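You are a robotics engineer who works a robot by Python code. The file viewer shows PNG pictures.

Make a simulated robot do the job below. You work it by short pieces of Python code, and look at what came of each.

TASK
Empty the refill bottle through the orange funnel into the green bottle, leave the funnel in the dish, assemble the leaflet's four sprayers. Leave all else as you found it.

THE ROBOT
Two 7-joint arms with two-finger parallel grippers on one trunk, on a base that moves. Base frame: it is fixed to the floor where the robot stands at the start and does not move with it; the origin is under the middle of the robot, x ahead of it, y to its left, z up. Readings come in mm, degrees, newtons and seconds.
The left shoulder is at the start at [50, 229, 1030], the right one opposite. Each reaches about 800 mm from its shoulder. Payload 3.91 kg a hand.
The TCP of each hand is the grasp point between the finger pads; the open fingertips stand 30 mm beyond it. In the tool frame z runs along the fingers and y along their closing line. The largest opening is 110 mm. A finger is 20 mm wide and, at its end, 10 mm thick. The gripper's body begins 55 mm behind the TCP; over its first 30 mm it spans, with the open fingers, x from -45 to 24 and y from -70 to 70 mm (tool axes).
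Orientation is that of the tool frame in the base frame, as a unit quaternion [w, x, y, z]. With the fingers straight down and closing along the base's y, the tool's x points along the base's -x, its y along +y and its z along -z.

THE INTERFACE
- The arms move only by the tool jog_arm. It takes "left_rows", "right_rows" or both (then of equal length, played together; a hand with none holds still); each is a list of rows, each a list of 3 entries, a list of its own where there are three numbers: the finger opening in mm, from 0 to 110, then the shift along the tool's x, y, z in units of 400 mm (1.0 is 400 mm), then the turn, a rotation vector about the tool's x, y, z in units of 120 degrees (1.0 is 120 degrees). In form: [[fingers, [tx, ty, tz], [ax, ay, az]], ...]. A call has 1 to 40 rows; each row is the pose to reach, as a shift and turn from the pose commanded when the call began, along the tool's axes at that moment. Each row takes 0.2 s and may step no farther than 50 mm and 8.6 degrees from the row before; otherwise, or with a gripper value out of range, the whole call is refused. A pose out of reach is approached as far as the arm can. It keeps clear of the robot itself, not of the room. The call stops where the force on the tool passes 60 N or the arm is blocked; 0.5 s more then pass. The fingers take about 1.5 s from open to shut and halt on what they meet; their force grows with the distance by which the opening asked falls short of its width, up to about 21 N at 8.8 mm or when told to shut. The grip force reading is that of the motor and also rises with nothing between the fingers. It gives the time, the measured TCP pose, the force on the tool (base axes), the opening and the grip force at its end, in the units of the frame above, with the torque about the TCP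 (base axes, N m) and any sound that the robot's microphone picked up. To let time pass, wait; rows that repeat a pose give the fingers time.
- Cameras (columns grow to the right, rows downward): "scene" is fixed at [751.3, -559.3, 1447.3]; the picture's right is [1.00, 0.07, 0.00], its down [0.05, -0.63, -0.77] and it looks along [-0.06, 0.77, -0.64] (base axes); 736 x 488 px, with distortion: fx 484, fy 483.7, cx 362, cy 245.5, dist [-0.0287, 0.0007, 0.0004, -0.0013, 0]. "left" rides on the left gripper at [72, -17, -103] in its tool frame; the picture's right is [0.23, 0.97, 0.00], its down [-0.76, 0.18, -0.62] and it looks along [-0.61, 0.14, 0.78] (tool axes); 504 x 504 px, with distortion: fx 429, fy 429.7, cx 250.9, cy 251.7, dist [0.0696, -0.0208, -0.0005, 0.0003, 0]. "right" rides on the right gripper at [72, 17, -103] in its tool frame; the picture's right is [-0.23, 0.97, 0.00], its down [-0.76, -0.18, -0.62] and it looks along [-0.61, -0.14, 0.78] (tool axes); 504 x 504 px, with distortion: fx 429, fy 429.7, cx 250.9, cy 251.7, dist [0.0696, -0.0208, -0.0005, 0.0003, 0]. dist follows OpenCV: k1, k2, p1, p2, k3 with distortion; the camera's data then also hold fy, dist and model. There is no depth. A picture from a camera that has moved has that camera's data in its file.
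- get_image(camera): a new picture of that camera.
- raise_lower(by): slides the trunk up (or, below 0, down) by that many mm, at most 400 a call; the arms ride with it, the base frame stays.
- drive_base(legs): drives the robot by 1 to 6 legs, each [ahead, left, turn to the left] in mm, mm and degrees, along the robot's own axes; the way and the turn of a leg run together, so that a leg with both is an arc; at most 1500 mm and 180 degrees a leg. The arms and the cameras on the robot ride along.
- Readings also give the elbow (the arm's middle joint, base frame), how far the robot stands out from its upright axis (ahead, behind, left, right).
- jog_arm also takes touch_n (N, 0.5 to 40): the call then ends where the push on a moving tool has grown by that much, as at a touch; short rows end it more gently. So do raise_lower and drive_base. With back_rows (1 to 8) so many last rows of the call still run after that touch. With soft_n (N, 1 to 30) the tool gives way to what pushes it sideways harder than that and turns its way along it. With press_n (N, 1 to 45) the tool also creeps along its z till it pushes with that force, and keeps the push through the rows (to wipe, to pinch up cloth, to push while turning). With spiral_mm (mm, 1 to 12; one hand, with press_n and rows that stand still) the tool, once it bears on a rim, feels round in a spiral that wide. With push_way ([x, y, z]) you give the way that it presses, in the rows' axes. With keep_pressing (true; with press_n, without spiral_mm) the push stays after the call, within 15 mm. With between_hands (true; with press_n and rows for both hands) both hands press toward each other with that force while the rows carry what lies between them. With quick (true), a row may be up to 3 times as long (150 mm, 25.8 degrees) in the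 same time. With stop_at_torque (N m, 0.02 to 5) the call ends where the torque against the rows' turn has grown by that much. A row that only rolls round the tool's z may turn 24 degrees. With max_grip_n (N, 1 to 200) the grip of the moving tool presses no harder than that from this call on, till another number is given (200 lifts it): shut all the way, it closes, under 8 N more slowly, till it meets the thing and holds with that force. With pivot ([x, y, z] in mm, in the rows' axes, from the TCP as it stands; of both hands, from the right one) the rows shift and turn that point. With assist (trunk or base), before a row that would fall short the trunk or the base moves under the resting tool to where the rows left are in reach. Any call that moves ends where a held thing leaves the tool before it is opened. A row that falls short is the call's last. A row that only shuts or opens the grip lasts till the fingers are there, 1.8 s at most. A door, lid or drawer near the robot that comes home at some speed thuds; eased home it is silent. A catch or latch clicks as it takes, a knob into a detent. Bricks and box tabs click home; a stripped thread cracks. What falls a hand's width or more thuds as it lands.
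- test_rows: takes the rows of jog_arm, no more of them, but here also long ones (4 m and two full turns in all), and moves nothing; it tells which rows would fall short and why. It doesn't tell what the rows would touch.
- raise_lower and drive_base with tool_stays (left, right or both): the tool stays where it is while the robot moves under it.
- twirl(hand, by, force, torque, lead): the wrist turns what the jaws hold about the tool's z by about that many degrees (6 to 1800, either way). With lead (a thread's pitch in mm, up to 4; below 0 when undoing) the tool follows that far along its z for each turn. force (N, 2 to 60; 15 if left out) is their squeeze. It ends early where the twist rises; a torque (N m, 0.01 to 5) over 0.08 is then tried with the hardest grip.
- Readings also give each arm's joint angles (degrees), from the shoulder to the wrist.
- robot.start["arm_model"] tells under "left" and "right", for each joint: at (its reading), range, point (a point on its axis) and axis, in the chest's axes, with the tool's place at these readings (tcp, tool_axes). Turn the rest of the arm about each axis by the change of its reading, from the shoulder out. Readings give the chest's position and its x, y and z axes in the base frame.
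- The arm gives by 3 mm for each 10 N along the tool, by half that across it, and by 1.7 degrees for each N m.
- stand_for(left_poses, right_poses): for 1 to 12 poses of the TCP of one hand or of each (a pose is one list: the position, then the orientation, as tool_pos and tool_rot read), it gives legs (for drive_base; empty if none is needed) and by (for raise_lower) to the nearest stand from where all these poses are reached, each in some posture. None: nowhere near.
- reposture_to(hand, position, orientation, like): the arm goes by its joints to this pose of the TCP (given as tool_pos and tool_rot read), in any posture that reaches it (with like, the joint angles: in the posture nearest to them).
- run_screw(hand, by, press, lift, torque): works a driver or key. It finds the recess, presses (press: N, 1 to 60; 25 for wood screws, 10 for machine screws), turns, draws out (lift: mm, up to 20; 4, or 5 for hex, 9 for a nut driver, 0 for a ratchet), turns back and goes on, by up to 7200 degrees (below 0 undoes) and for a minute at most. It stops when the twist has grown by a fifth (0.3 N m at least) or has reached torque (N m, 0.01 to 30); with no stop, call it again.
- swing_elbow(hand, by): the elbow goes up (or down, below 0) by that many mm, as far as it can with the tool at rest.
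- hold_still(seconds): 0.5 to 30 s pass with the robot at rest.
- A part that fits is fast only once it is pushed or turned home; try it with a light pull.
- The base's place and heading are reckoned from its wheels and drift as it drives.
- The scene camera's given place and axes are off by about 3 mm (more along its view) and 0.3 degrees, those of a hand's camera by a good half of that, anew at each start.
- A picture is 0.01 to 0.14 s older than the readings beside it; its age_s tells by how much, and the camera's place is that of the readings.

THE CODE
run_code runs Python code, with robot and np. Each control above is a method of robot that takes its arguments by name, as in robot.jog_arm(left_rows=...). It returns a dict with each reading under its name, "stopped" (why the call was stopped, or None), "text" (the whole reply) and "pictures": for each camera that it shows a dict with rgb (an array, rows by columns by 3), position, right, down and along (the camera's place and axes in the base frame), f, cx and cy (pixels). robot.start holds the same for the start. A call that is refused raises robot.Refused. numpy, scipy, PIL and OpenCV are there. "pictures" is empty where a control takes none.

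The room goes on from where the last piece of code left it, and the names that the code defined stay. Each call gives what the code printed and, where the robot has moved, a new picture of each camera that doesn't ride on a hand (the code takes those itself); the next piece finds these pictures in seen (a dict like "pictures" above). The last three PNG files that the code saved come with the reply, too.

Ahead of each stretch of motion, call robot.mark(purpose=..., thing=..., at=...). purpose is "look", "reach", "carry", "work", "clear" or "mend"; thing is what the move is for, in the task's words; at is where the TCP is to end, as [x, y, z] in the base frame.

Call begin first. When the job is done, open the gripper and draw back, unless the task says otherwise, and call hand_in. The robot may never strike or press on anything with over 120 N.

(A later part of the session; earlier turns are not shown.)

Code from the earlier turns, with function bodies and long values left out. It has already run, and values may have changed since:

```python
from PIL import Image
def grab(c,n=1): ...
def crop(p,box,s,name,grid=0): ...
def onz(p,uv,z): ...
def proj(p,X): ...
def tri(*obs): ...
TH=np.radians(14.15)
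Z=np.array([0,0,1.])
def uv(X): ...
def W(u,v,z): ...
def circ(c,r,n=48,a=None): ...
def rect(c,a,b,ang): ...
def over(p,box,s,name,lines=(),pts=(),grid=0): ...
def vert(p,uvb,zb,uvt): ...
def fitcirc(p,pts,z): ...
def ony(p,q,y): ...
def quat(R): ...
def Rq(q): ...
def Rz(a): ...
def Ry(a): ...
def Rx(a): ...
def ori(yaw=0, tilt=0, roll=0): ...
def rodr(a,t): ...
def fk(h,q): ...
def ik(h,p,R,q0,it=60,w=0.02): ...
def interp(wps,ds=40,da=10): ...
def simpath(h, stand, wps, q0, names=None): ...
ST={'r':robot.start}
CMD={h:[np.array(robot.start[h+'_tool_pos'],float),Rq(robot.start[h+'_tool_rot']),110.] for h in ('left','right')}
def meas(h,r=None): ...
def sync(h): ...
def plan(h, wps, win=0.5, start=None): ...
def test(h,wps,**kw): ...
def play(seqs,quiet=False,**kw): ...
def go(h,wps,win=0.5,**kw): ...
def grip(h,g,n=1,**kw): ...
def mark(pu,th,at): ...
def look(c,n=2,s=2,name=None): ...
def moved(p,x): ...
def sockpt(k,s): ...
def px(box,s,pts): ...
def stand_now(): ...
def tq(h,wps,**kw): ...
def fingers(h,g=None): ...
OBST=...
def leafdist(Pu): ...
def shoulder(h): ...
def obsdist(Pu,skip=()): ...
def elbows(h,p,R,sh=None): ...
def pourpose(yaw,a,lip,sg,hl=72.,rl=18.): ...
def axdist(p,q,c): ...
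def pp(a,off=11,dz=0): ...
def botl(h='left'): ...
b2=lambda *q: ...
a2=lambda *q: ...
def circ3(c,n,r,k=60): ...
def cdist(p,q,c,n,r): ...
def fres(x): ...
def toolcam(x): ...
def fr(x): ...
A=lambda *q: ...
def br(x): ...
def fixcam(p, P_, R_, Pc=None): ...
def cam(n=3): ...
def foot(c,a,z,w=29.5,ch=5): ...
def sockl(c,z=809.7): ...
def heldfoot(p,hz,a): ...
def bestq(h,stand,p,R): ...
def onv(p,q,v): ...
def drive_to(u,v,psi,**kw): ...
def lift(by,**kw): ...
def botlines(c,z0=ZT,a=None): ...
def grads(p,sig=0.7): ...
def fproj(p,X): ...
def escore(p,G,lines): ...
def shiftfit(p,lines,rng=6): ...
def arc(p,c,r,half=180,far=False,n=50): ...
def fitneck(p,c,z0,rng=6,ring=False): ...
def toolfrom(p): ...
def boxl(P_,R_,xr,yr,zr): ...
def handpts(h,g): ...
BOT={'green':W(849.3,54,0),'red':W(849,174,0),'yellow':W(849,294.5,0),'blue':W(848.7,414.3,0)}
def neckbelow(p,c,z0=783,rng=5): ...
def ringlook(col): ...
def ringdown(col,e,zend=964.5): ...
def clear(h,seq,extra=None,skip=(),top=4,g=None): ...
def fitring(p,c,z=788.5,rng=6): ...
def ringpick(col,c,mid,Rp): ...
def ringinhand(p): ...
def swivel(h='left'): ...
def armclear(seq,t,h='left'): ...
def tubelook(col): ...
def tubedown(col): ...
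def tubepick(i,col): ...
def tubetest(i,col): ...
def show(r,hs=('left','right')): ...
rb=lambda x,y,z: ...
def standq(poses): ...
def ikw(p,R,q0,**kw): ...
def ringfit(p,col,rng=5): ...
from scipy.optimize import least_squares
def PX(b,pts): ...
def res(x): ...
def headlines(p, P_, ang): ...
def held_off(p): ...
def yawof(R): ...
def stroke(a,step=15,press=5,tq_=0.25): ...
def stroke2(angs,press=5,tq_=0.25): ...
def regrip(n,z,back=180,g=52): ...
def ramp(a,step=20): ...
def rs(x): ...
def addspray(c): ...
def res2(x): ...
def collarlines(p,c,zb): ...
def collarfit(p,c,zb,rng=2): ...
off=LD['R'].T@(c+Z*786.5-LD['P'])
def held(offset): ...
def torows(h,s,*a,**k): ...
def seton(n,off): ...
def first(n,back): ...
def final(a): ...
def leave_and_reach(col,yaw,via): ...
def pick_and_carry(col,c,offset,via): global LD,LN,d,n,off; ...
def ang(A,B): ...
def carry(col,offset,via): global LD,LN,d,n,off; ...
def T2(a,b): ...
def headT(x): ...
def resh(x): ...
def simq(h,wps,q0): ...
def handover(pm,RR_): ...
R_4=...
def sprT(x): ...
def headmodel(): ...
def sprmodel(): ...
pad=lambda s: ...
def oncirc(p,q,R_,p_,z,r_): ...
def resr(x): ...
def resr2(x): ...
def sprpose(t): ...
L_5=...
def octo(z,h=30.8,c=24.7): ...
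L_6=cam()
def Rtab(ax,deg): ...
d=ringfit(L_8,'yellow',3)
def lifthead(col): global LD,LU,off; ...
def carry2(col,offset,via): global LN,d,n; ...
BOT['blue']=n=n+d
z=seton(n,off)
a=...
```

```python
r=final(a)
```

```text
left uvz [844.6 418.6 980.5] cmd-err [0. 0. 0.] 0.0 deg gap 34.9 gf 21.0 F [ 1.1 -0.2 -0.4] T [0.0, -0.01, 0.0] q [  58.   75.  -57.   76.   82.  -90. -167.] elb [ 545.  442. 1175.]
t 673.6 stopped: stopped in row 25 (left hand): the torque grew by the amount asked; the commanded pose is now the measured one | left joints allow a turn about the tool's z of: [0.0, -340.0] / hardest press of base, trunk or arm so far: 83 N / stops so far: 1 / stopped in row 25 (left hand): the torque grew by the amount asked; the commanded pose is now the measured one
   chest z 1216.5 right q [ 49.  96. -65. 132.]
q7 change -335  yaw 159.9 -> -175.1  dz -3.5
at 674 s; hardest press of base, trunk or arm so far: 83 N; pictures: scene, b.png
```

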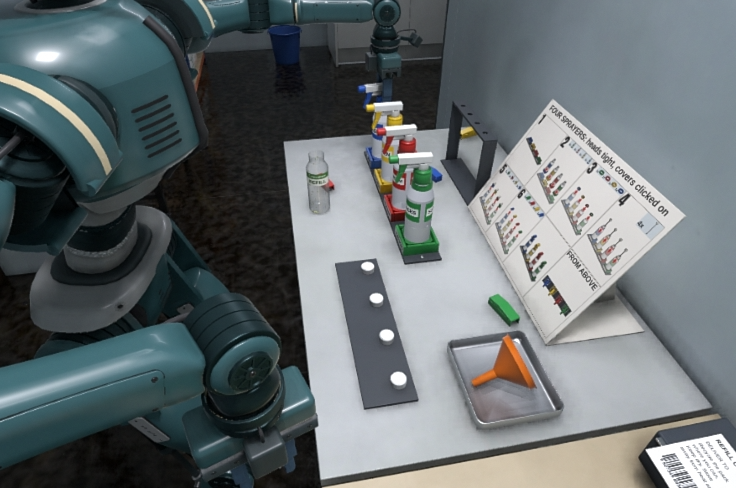

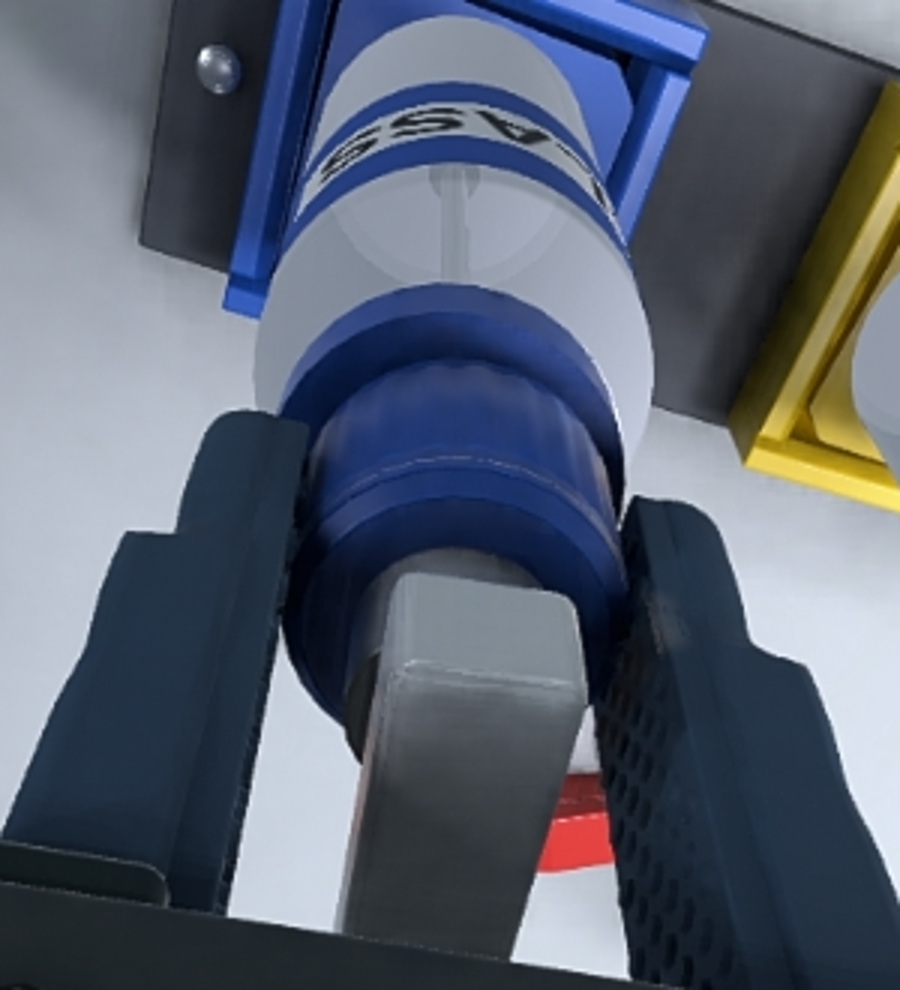

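```python
addspray('blue'); OBST['blueH']=OBST['blueH'][:3]+(400,432,1006); OBST.pop('blueF'); OBST.pop('hdblue'); OBST['blueN']=('c',845,419,22,972)
OBST['pegs']=('b',667,752,-320,22,802)
for st in [(324,-51,-45,1216)]:
    simpath('left',st,[(W(1021,35,1075),ori(-210)),(W(980,-100,1000),ori(-140)),(W(957,-167,900),ori(-74)),(W(957,-167,812),ori(-74)),(W(930,-100,1060),ori(-120)),(W(830,60,1060),ori(-180)),(W(830,60,1020),ori(-180))],np.array(ST['r']['left_joint angles']))
p0=np.r_[CMD['left'][0][:2],0]
mark('clear','blue spray head',p0+Z*1080)
grip('left',52,quiet=True)
go('left',[(p0+Z*1080,None,None,150)],win=0.3)
mark('reach','green cover',W(957,-167,870))
drive_to(322,-51,-44)
```

```text
0 err 0 worst 0 [  86.   77.  -76.   77.   87. -100. -166.] elb [ 794.  225. 1215.] wr [1021.   35. 1265.]
  1 err 0 worst 0 [ 88.  63. -92.  80.  90. -86. -78.] elb [ 822.  155. 1211.] wr [ 980. -100. 1190.]
  2 err 0 worst 0 [ 74.  51. -88.  73.  83. -77.  -7.] elb [ 826.   95. 1159.] wr [ 957. -167. 1090.]
  3 err 0 worst 0 [ 63.  45. -85.  62.  79. -69. -11.] elb [ 814.   73. 1113.] wr [ 957. -167. 1002.]
  4 err 0 worst 0 [ 95.  68. -91.  94.  92. -94. -49.] elb [ 815.  177. 1228.] wr [ 930. -100. 1250.]
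  5 err 0 worst 0 [  82.  104.  -76.  126.   95.  -94. -112.] elb [ 699.  330. 1229.] wr [ 830.   60. 1250.]
  6 err 0 worst 0 [  74.  104.  -78.  127.   91.  -85. -112.] elb [ 699.  329. 1236.] wr [ 830.   60. 1210.]
left uvz [ 846.4  418.7 1079.6] cmd-err [ 1.9  0.  -0.4] 0.3 deg gap 51.7 gf 0.1 F [-0.4  0.7  0.1] T [0.0, -0.01, 0.0] q [  69.   74.  -52.   76.   80. -106. -167.] elb [ 556.  445. 1190.]
t 676.3 stopped: None | left joints allow a turn about the tool's z of: [0.0, -340.0] / hardest press of base, trunk or arm so far: 83 N / stops so far: 1
   chest z 1216.5 right q [ 49.  96. -65. 132.]
left uvz [1017.5   40.6 1078.9] cmd-err [0. 0. 0.] 0.0 deg gap 51.7 gf 0.1 F [-0.4  0.1 -0.8] T [-0.02, 0.0, 0.01] q [  69.   74.  -52.   76.   80. -106. -167.] elb [ 789.  222. 1191.]
right uvz [ 261.3 -518.1  965.8] cmd-err [0. 0. 0.] 0.0 deg gap 35.9 gf 0.0 F [-0.6  0.2  0.2] T [0.01, 0.0, 0.0] q [ 49.  96. -65. 132. -98.  75. -82.] elb [ -23. -466. 1233.]
t 678.6 stopped: None | hardest press of base, trunk or arm so far: 83 N / stops so far: 1
   chest z 1216.2 right q [ 49.  96. -65. 132.]
stand [ 318.9  -51.4  -44.2 1216.2] shoulder [ 514.4   77.9 1216.2]
at 679 s; hardest press of base, trunk or arm so far: 83 N; pictures: scene
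```

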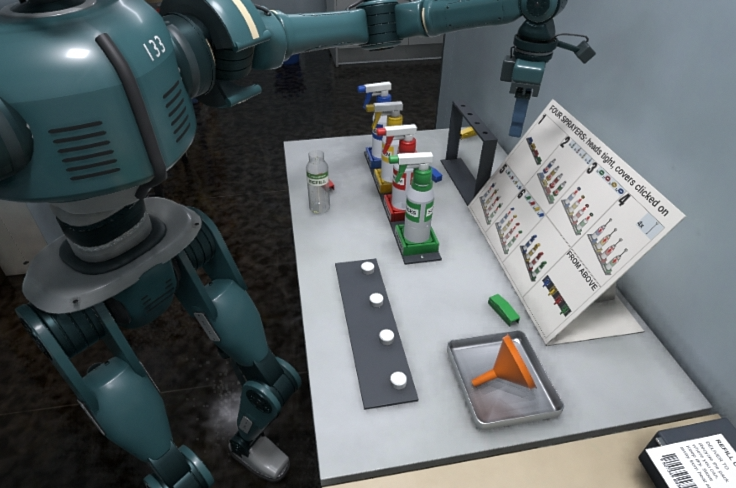

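```python
LV=cam(); Image.fromarray(LV['rgb']).resize((1008,1008),Image.LANCZOS).save('a.png')
r=robot.swing_elbow(hand='left',by=130); ST['r']=r; show(r,['left']); print(swivel())
CG=W(957,-164,0); R_=ori(-74)
wp=[(W(975,-90,1040),ori(-145),None,150),(CG+Z*930,ori(-85),44,150),(CG+Z*875,R_,44,100)]
seq=plan('left',wp); m=clear('left',seq,top=5); m2=armclear(seq+[(CG+Z*812,R_,44)],swivel()+15); k,t=tq('left',wp); print(k,t[:200])
if 'short' not in t and m>15 and m2>20:
    play({'left':seq}); LC=cam(); crop(LC,(130,0,380,250),4,'b.png',grid=10)
```

```text
left uvz [1017.5   40.5 1079. ] cmd-err [-0.  -0.1  0.1] 0.0 deg gap 51.7 gf 0.0 F [-0.1  0.  -0.6] T [-0.01, 0.04, 0.0] q [ 139.   70. -147.   76.  107.  -84. -168.] elb [ 780.  224. 1292.]
t 685.3 stopped: None | left hand out of reach, approached as far as the arm can: row 1 / hardest press of base, trunk or arm so far: 83 N / stops so far: 1
   chest z 1215.9 right q [ 47.  97. -64. 132.]
73.491075033033
clear [('dish', (41, 20, [-5.0, -28.0, 25.0])), ('leaf', (50, 20, [-5.0, 28.0, 25.0])), ('table', (66, 20, [-5.0, 28.0, 25.0])), ('wall', (88, 0, [84.0, -20.0, -119.0])), ('greenN', (118, 20, [84.0, -20.0, -119.0]))]
arm clear at swivel 88 (36, 'greenH', 21, 68, array([ 808.,   74., 1110.]))
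21 every row is in reach
left uvz [ 957.4 -163.   874.7] cmd-err [ 0.4  1.  -0.3] 0.1 deg gap 43.6 gf 0.2 F [ 0.5 -0.   0.3] T [0.0, 0.01, -0.01] q [  90.   45. -122.   69.  103.  -61.   -9.] elb [ 824.   68. 1211.]
t 690.4 stopped: None | left joints allow a turn about the tool's z of: [160.0, -180.0] / hardest press of base, trunk or arm so far: 83 N / stops so far: 1
   chest z 1216.3 right q [ 47.  97. -64. 132.]
at 691 s; hardest press of base, trunk or arm so far: 83 N; pictures: scene, a.png, b.png
```

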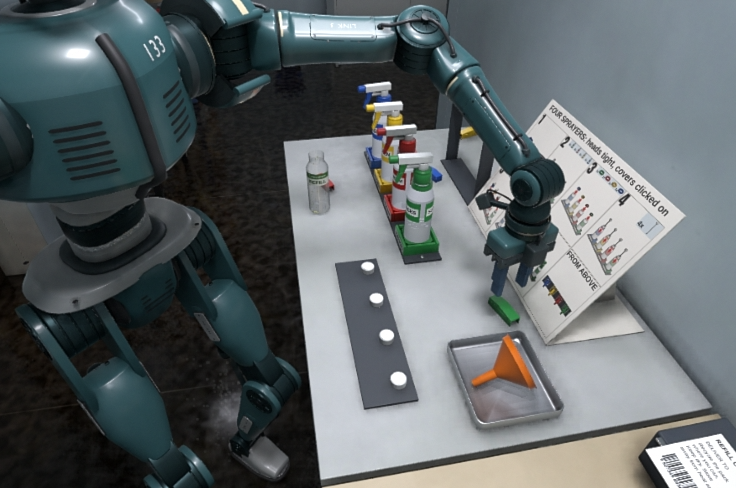

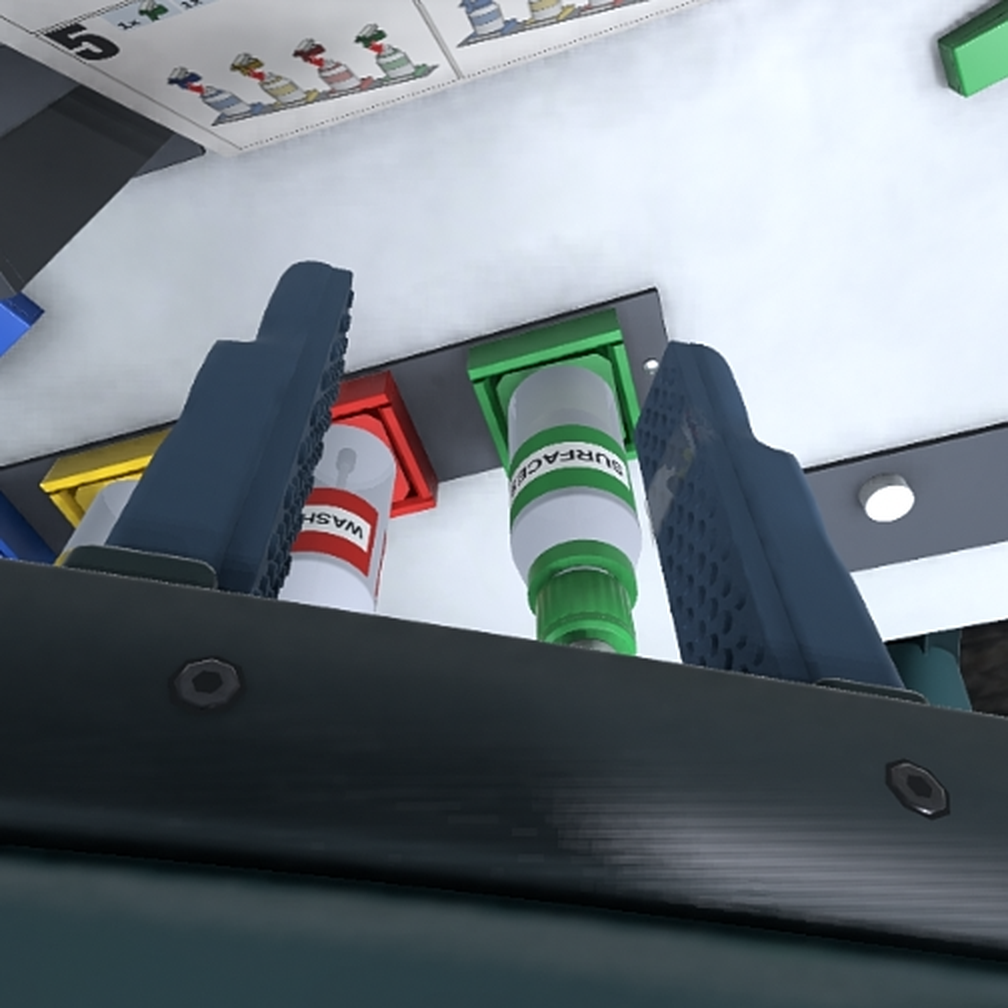

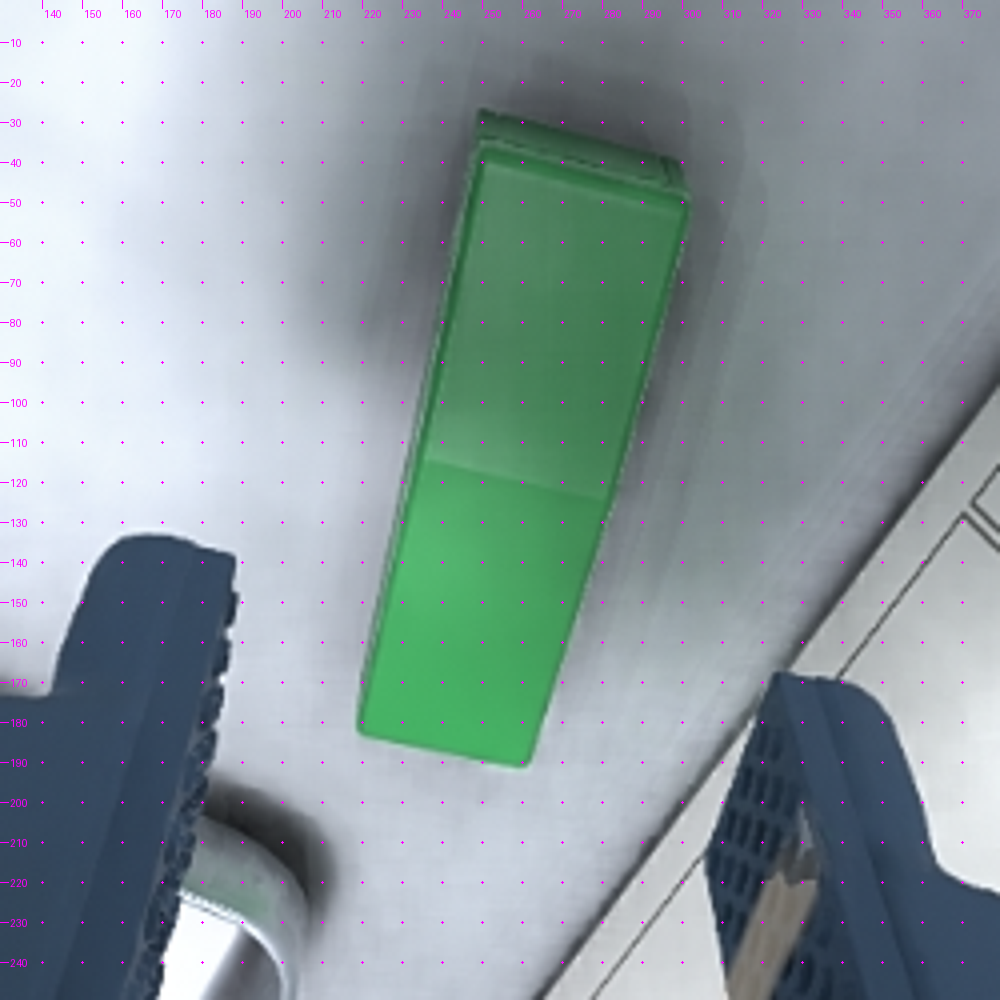

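```python
def tile(items,name):
    ims=[]
    for p,box,s in items:
        im=Image.fromarray(p['rgb']).crop(box); ims.append(im.resize((im.width*s,im.height*s),Image.BICUBIC))
    o=Image.new('RGB',(sum(i.width for i in ims),max(i.height for i in ims))); x=0
    for i in ims: o.paste(i,(x,0)); x+=i.width
    o.save(name)
crop(L_5,(330,120,420,180),12,'a.png',grid=10)
tile([(L_6,(435,280,490,335),10),(R_4,(285,110,335,150),12)],'b.png')
S=grab('scene',8); crop(S,(480,285,530,330),16,'c.png',grid=5)
```

```text
at 695 s; hardest press of base, trunk or arm so far: 83 N; pictures: a.png, b.png, c.png
```

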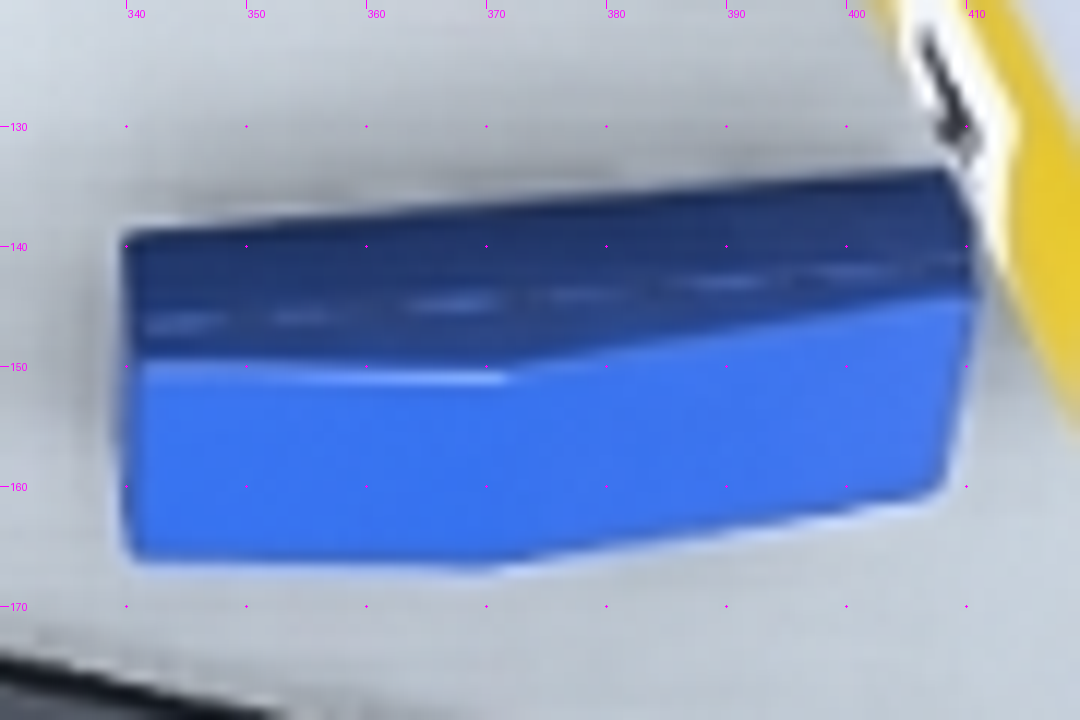

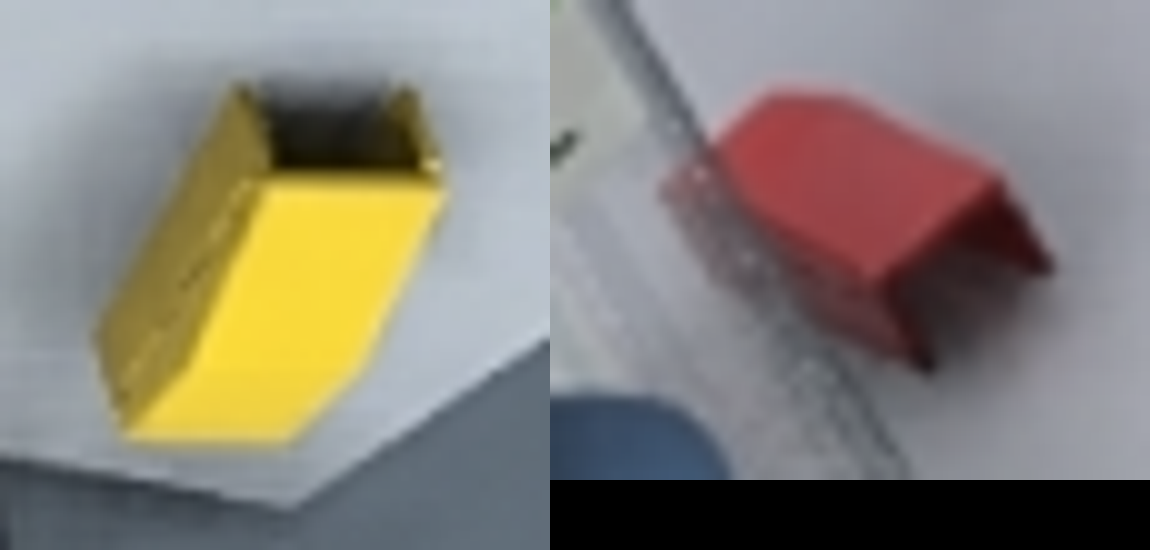

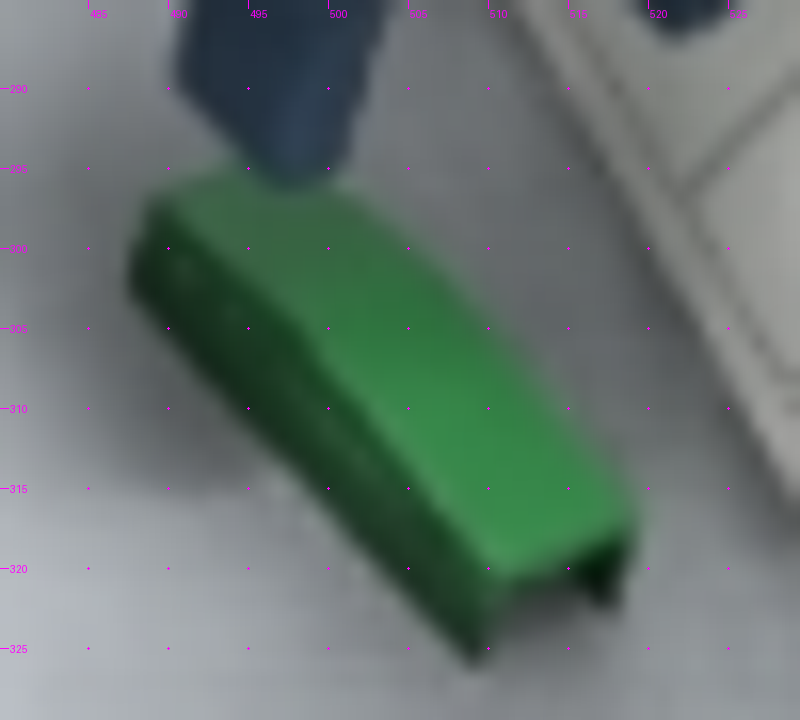

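```python
bc=((130,0,380,250),4); bb=((330,120,420,180),12); by_=((435,280,490,335),10)
# cover frame: origin under its middle, +x toward the closed end, z up
def cvT(u_,v_,a,z=779): return Rz(np.degrees(TH)+a),W(u_,v_,z)
def cpts(L,w,hb,hf,xr,hr):
    return dict(bb=lambda s:(L/2,s*w/2,0),bt=lambda s:(L/2,s*w/2,hb),r=lambda s:(xr,s*w/2,hr),ft=lambda s:(-L/2,s*w/2,hf),fb=lambda s:(-L/2,s*w/2,0))
CO={'green':[(LC,bc,'bb',1,(479,107)),(LC,bc,'bb',-1,(679,158)),(LC,bc,'bt',1,(479,150)),(LC,bc,'bt',-1,(693,202)),(LC,bc,'r',1,(419,457)),(LC,bc,'r',-1,(612,500)),(LC,bc,'ft',1,(357,733)),(LC,bc,'ft',-1,(528,770))],
    'blue':[(L_5,bb,'bb',-1,(120,232)),(L_5,bb,'bt',-1,(135,358)),(L_5,bb,'bt',1,(128,564)),(L_5,bb,'r',-1,(505,375)),(L_5,bb,'r',1,(490,573)),(L_5,bb,'ft',-1,(978,293)),(L_5,bb,'ft',1,(942,492)),(L_5,bb,'fb',-1,(950,166))],
    'yellow':[(L_6,by_,'fb',-1,(235,85)),(L_6,by_,'fb',1,(412,88)),(L_6,by_,'ft',-1,(262,180)),(L_6,by_,'ft',1,(447,183)),(L_6,by_,'bt',-1,(120,440)),(L_6,by_,'bt',1,(295,442)),(L_6,by_,'bb',-1,(93,338)),(L_6,by_,'r',-1,(188,372))]}
def resc(x):
    P_=cpts(*x[:6]); o=[]
    for i,c in enumerate(CO):
        R_,p_=cvT(*x[6+3*i:9+3*i])
        for p,b,k,s,q in CO[c]: o+=list(proj(p,p_+R_@np.array(P_[k](s),float))-PX(b,[q])[0])
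    return o
f=least_squares(resc,[65,22,15,15,3,20,957,-167,106,960,328,-68,1145,540,18]); XC=f.x; print(XC.round(1),np.round(f.fun,1))
```

```text
[  65.4   21.2   16.5   14.9    4.1   20.8  960.  -162.4  105.9  958.2  328.3  -67.9 1133.4  535.8   19.5] [ 0.2  0.3 -0.3  0.4  0.1 -0.7 -0.2 -0.  -0.3 -0.1  0.4  0.4  0.1  0.2  0.1 -0.4  0.2  0.  -0.   0.5 -0.2 -0.1  0.1 -0.2 -0.6  0.2  0.4 -0.6 -0.2
  0.2  0.3  0.1 -0.1 -0.2  0.2 -0.4 -0.   0.4 -0.2  0.3  0.3  0.2 -0.6  0.3  0.3 -0.3  0.1 -0.3]
at 695 s; hardest press of base, trunk or arm so far: 83 N; pictures: none, as the robot has not moved
```

```python
CP=cpts(*XC[:6])
def covermodel():
    f=lambda k,s:np.array(CP[k](s),float); ln=lambda a,b,n=20: a+np.outer(np.linspace(.08,.92,n),b-a)
    L={}
    for s in (1,-1):
        L['roofb',s]=ln(f('bt',s),f('r',s)); L['rooff',s]=ln(f('r',s),f('ft',s)); L['bot',s]=ln(f('bb',s),f('fb',s),30)
    for k in ('bb','bt','r','ft'): L[k]=ln(f(k,1),f(k,-1))
    return L
CM=covermodel()
def xf(L,R_,p_): return [p_+l@R_.T for l in L]
cg=W(XC[6],XC[7],0); R_=ori(XC[8]-180)
mark('reach','green cover',cg+Z*812.5)
go('left',[(cg+Z*845,R_,36,70),(cg+Z*820,R_,36,70),(cg+Z*812.5,R_,36,30)],win=0.2)
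grip('left',0)
LC2=cam(); Rc,pc=cvT(*XC[6:9])
over(LC2,(110,0,400,340),3,'b.png',xf(CM.values(),Rc,pc)); print(uv(LC2['P']))
```

```text
left uvz [ 960.2 -163.3  812. ] cmd-err [ 0.2 -0.9 -0.5] 0.1 deg gap 35.7 gf 0.0 F [ 0.3 -0.2  0.1] T [-0.01, 0.01, 0.01] q [  82.   40. -122.   60.  104.  -55.  -13.] elb [ 822.   45. 1172.]
t 697.0 stopped: None | left joints allow a turn about the tool's z of: [160.0, -190.0] / hardest press of base, trunk or arm so far: 83 N / stops so far: 1
   chest z 1218.3 right q [ 47.  96. -64. 132.]
left uvz [ 960.2 -163.1  811.9] cmd-err [ 0.2 -0.7 -0.6] 0.1 deg gap 21.0 gf 21.2 F [-0.4  0.9 -0.3] T [-0.02, -0.01, -0.01] q [  82.   40. -122.   60.  104.  -55.  -13.] elb [ 822.   45. 1172.]
t 697.9 stopped: None | left joints allow a turn about the tool's z of: [160.0, -190.0] / hardest press of base, trunk or arm so far: 83 N / stops so far: 1
   chest z 1218.3 right q [ 47.  96. -64. 132.]
[ 960.  -162.4  812.2]
at 698 s; hardest press of base, trunk or arm so far: 83 N; pictures: scene, b.png
```

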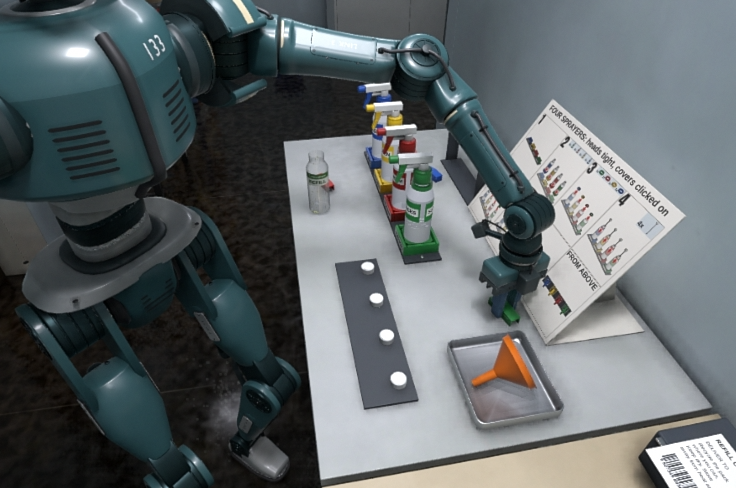

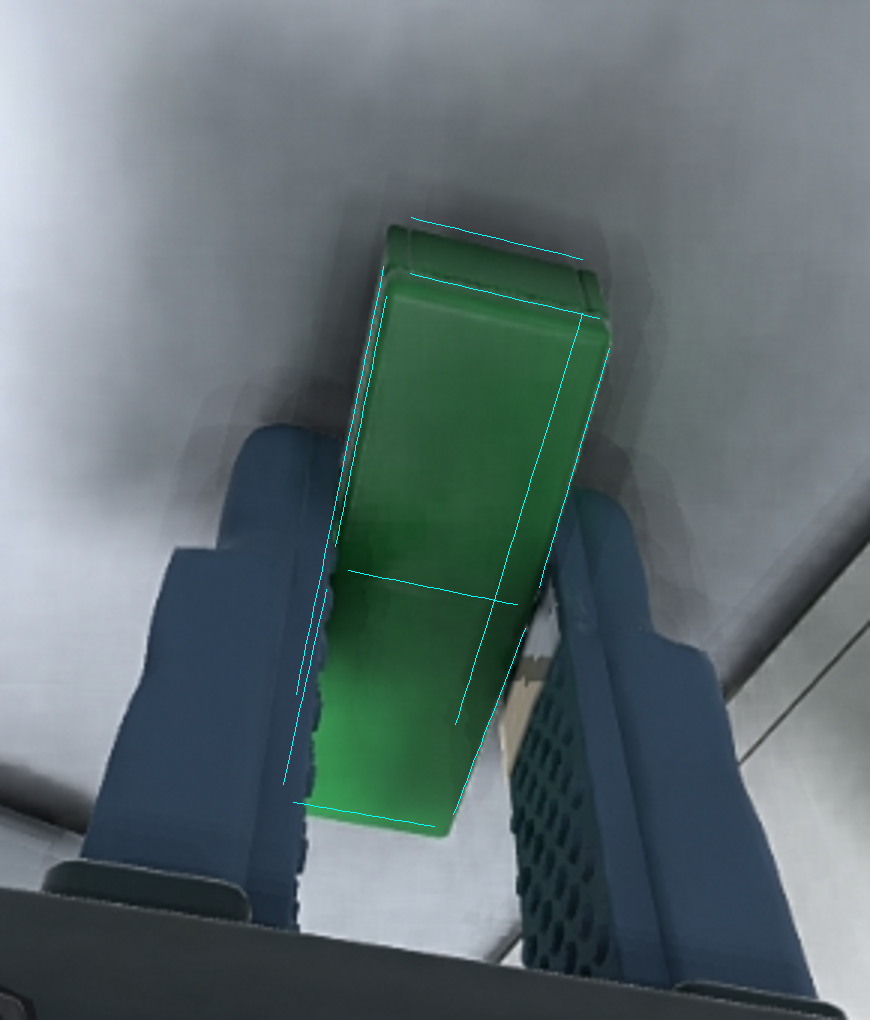

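```python
def posefit(p,lines,R_,p_,rng=2.5,arng=0):
    # edge fit of a shift in the level plane and a turn about the vertical through p_
    G=grads(p); best=(np.zeros(3),0.)
    for r_,st,ar,ast in ((rng,.25,arng,.5),(.3,.1,.4 if arng else 0,.1)):
        dd=np.arange(-r_,r_+1e-6,st); D=np.array([[a,b,0] for a in dd for b in dd])+best[0]; bs=-1; a0=best[1]
        for a in a0+np.arange(-ar,ar+1e-6,ast):
            sc=escore(p,G,[(p_+l@(Rz(a)@R_).T)[None]+D[:,None] for l in lines]); k=sc.argmax()
            if sc[k]>bs: bs=sc[k]; nb=(D[k],a)
        best=nb
    return Rz(best[1])@R_,p_+best[0],bs
Rc2,pc2,s=posefit(LC2,[CM[k] for k in ('bb','ft',('roofb',-1),('rooff',-1),('bot',1))],Rc,pc,1.8,1)
RcT=LC2['R'].T@Rc2; pcT=LC2['R'].T@(pc2-LC2['P']); print(pcT.round(2),np.degrees(np.arctan2(RcT[1,0],RcT[0,0])),s)
HC=np.array([[x,0,24,14] for x in (-24,-12,0,12,24)],float)
hv=W(833,30,1068); R_=ori(-180); c0=np.r_[CMD['left'][0][:2],0]
wp=[(c0+Z*860,None,None,110),(W(935,-125,985),ori(-105),None,170),(W(880,-30,1068),ori(-155),None,170),(hv,R_,None,110)]
seq=plan('left',wp); m=clear('left',seq,HC,skip=('table',),top=5); k,t=tq('left',wp); print(k,t[:200])
if 'short' not in t and m>10:
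    mark('carry','green cover',W(832,60,1024))
    play({'left':seq}); LH1=cam()
    over(LH1,(110,0,400,340),3,'b.png',xf(CM.values(),LH1['R']@RcT,LH1['P']+LH1['R']@pcT)+xf(headmodel()[:7],Rz(np.degrees(TH)-3),W(848.5,60,944.8)),grid=10)
```

```text
[-1.9 -0.  33.2] -0.4392770984627368 4.279770184935006
clear [('dish', (18, 0, [-19.0, -55.0, -60.0])), ('leaf', (23, 0, [-5.0, 16.0, 25.0])), ('greenH', (28, 18, [-24.0, 0.0, 24.0])), ('greenN', (62, 18, [12.0, 0.0, 24.0])), ('green', (102, 17, [12.0, 0.0, 24.0]))]
19 every row is in reach
left uvz [ 833.2   31.7 1068.9] cmd-err [0.2 1.7 0.9] 0.2 deg gap 20.9 gf 21.3 F [0.4 0.4 0.7] T [0.0, 0.01, 0.02] q [ 121.   96. -110.  124.   94. -101. -107.] elb [ 728.  306. 1199.]
t 705.8 stopped: None | left joints allow a turn about the tool's z of: [60.0, -270.0] / hardest press of base, trunk or arm so far: 83 N / stops so far: 1
   chest z 1215.2 right q [ 48.  97. -63. 132.]
at 706 s; hardest press of base, trunk or arm so far: 83 N; pictures: scene, b.png
```

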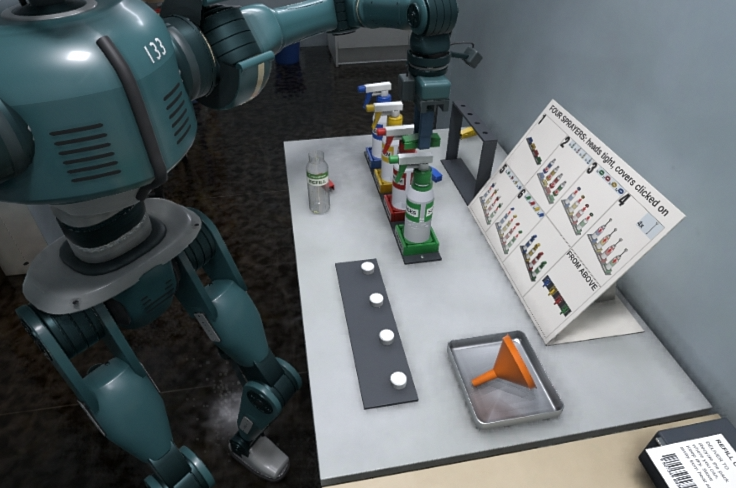

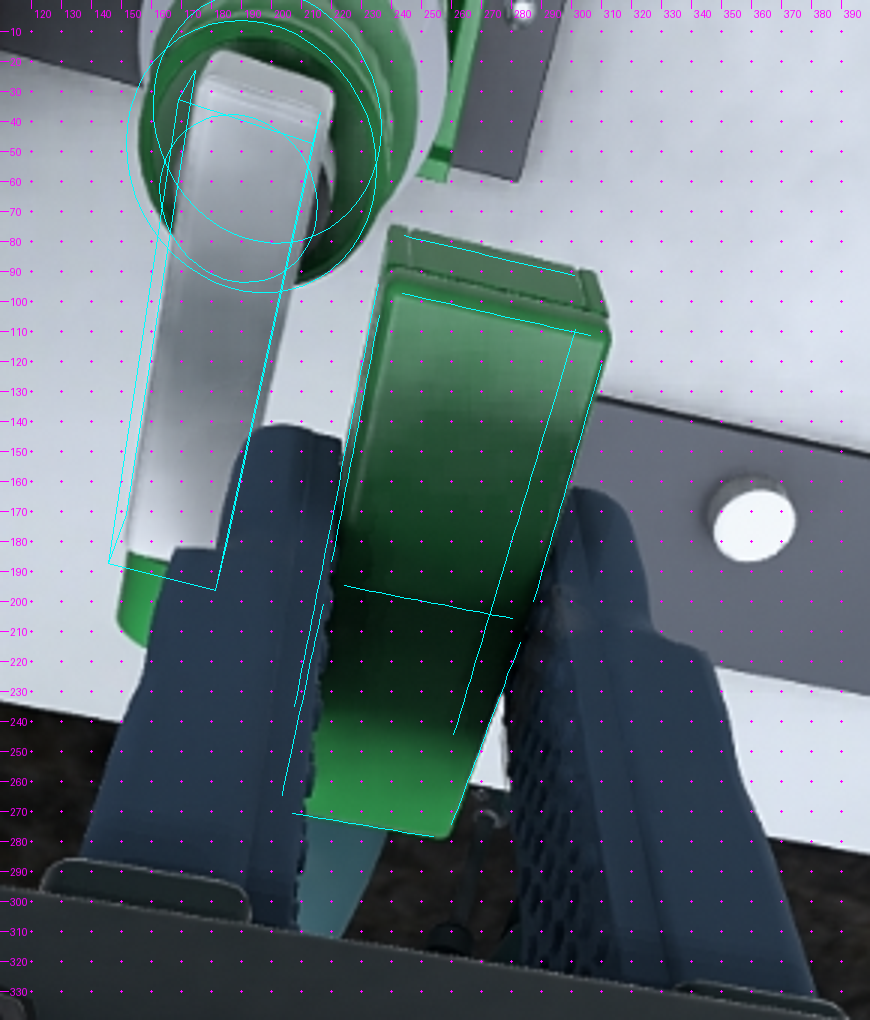

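```python
LH1=cam(8)
crop(LH1,(140,0,260,120),9,'a.png',grid=10); crop(LH1,(130,110,230,230),9,'b.png',grid=10); crop(LH1,(225,65,325,125),10,'c.png',grid=10)
```

```text
at 710 s; hardest press of base, trunk or arm so far: 83 N; pictures: a.png, b.png, c.png
```

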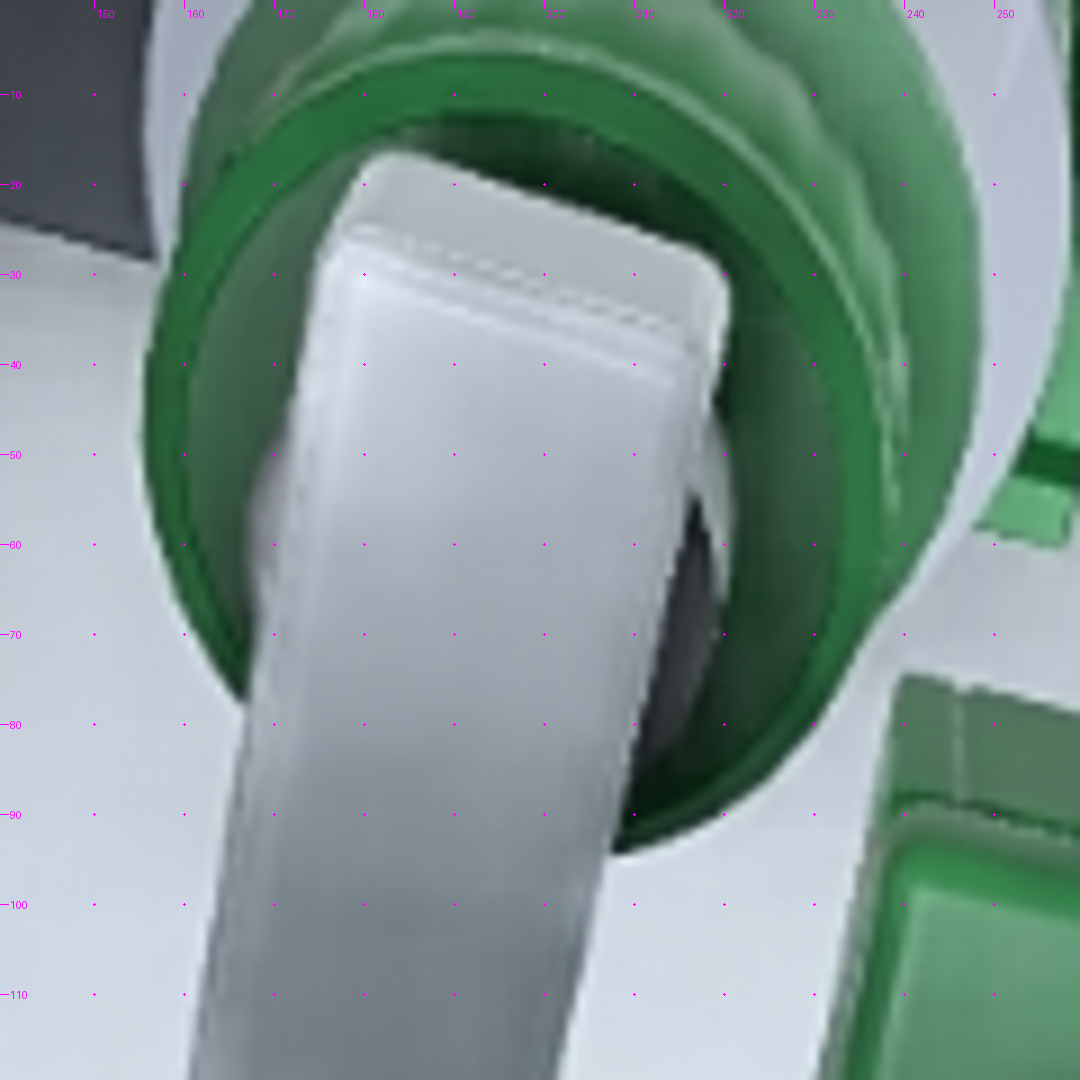

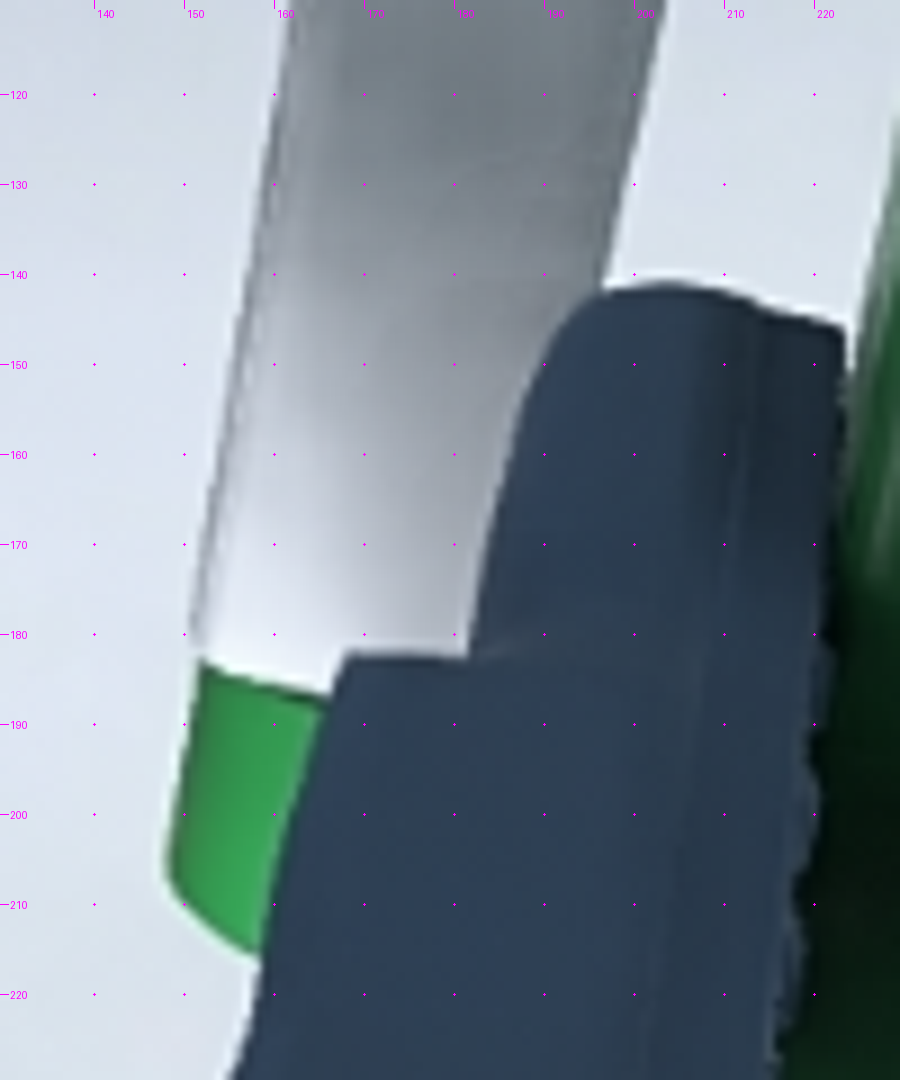

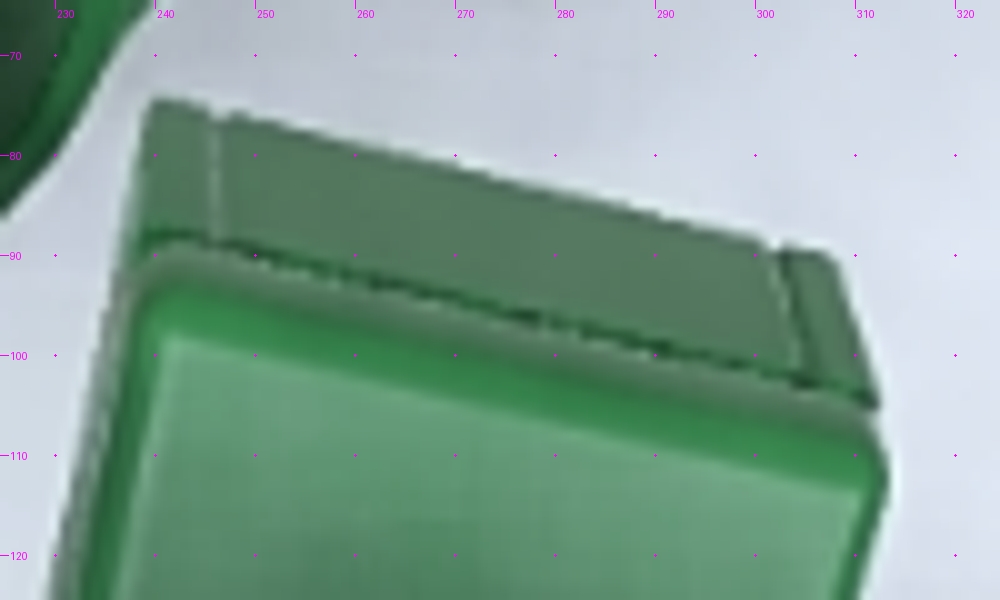

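```python
ba=((140,0,260,120),9); bb_=((130,110,230,230),9); bc_=((225,65,325,125),10); z0=944.8
def on(p,b,pts,z): return np.array([uv(onz(p,q,z))[:2] for q in PX(b,pts)])
left=np.vstack([on(LH1,ba,[(305,330),(245,705),(190,1070)],z0+56.5),on(LH1,bb_,[(288,5),(235,350),(190,630)],z0+56.5)])
right=np.vstack([on(LH1,ba,[(722,350),(690,500),(612,850),(557,1070)],z0+44.5),on(LH1,bb_,[(667,5),(603,285)],z0+44.5)])
for e in (left,right): k_=np.polyfit(e[:,0]-850,e[:,1],1); print('edge v at 850: %.2f  angle %.2f'%(k_[1],np.degrees(k_[0])))
print('back bottom',on(LH1,ba,[(420,152),(560,200),(690,246)],z0+44).round(2).tolist(),'back top',on(LH1,ba,[(400,238),(660,325)],z0+56).round(2).tolist())
print('front top',on(LH1,bb_,[(205,658),(325,695)],z0+57.5).round(2).tolist())
q=on(LH1,ba,[(480,112),(330,160),(215,300),(190,430),(700,190),(810,340),(845,500),(815,660),(720,785)],z0+27.3)
f=least_squares(lambda x:np.linalg.norm(q-x[:2],axis=1)-x[2],[850,60,16]); print('collar',f.x.round(2))
zc=LH1['P'][2]-33.2
print('cover back bottom',on(LH1,bc_,[(160,98),(500,174),(830,254)],zc).round(2).tolist(),'seams',on(LH1,bc_,[(213,112),(775,243)],zc).round(2).tolist(),'P',uv(LH1['P']),yawof(LH1['R']),uv(LH1['R'][:,2]*100))
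```

```text
edge v at 850: 66.43  angle -3.04
edge v at 850: 50.53  angle -3.41
back bottom [[866.35, 63.28], [866.01, 57.42], [865.63, 51.88]] back top [[865.78, 62.59], [865.2, 52.23]]
front top [[801.78, 67.96], [801.1, 62.05]]
collar [849.9  58.3  15.6]
cover back bottom [[864.87, 41.38], [865.12, 30.88], [865.16, 20.42]] seams [[864.85, 39.74], [865.09, 22.16]] P [ 833.3   30.6 1068.4] -179.72822286475633 [  -0.     0.2 -100. ]
at 710 s; hardest press of base, trunk or arm so far: 83 N; pictures: none, as the robot has not moved
```

```python
R_=ori(-183.5); t=W(836.1,59.1,0)
go('left',[(t+Z*1054,R_,None,70),(t+Z*1041,R_,None,40)],win=0.3)
LH2=cam(8); print(uv(LH2['P']),yawof(LH2['R']))
crop(LH2,(215,20,335,130),9,'a.png',grid=10); crop(LH2,(190,230,300,320),9,'b.png',grid=10)
```

```text
left uvz [ 835.8   59.2 1041.8] cmd-err [-0.3  0.1  0.8] 0.1 deg gap 20.9 gf 20.9 F [-0.4  0.2  0. ] T [-0.03, 0.01, 0.01] q [ 125.  103. -117.  124.   88. -100. -116.] elb [ 703.  325. 1181.]
t 715.2 stopped: None | left joints allow a turn about the tool's z of: [50.0, -280.0] / hardest press of base, trunk or arm so far: 83 N / stops so far: 1
   chest z 1218.6 right q [ 47.  97. -64. 132.]
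[ 836.2   59.4 1041. ] 176.50258192668213
at 717 s; hardest press of base, trunk or arm so far: 83 N; pictures: scene, a.png, b.png
```

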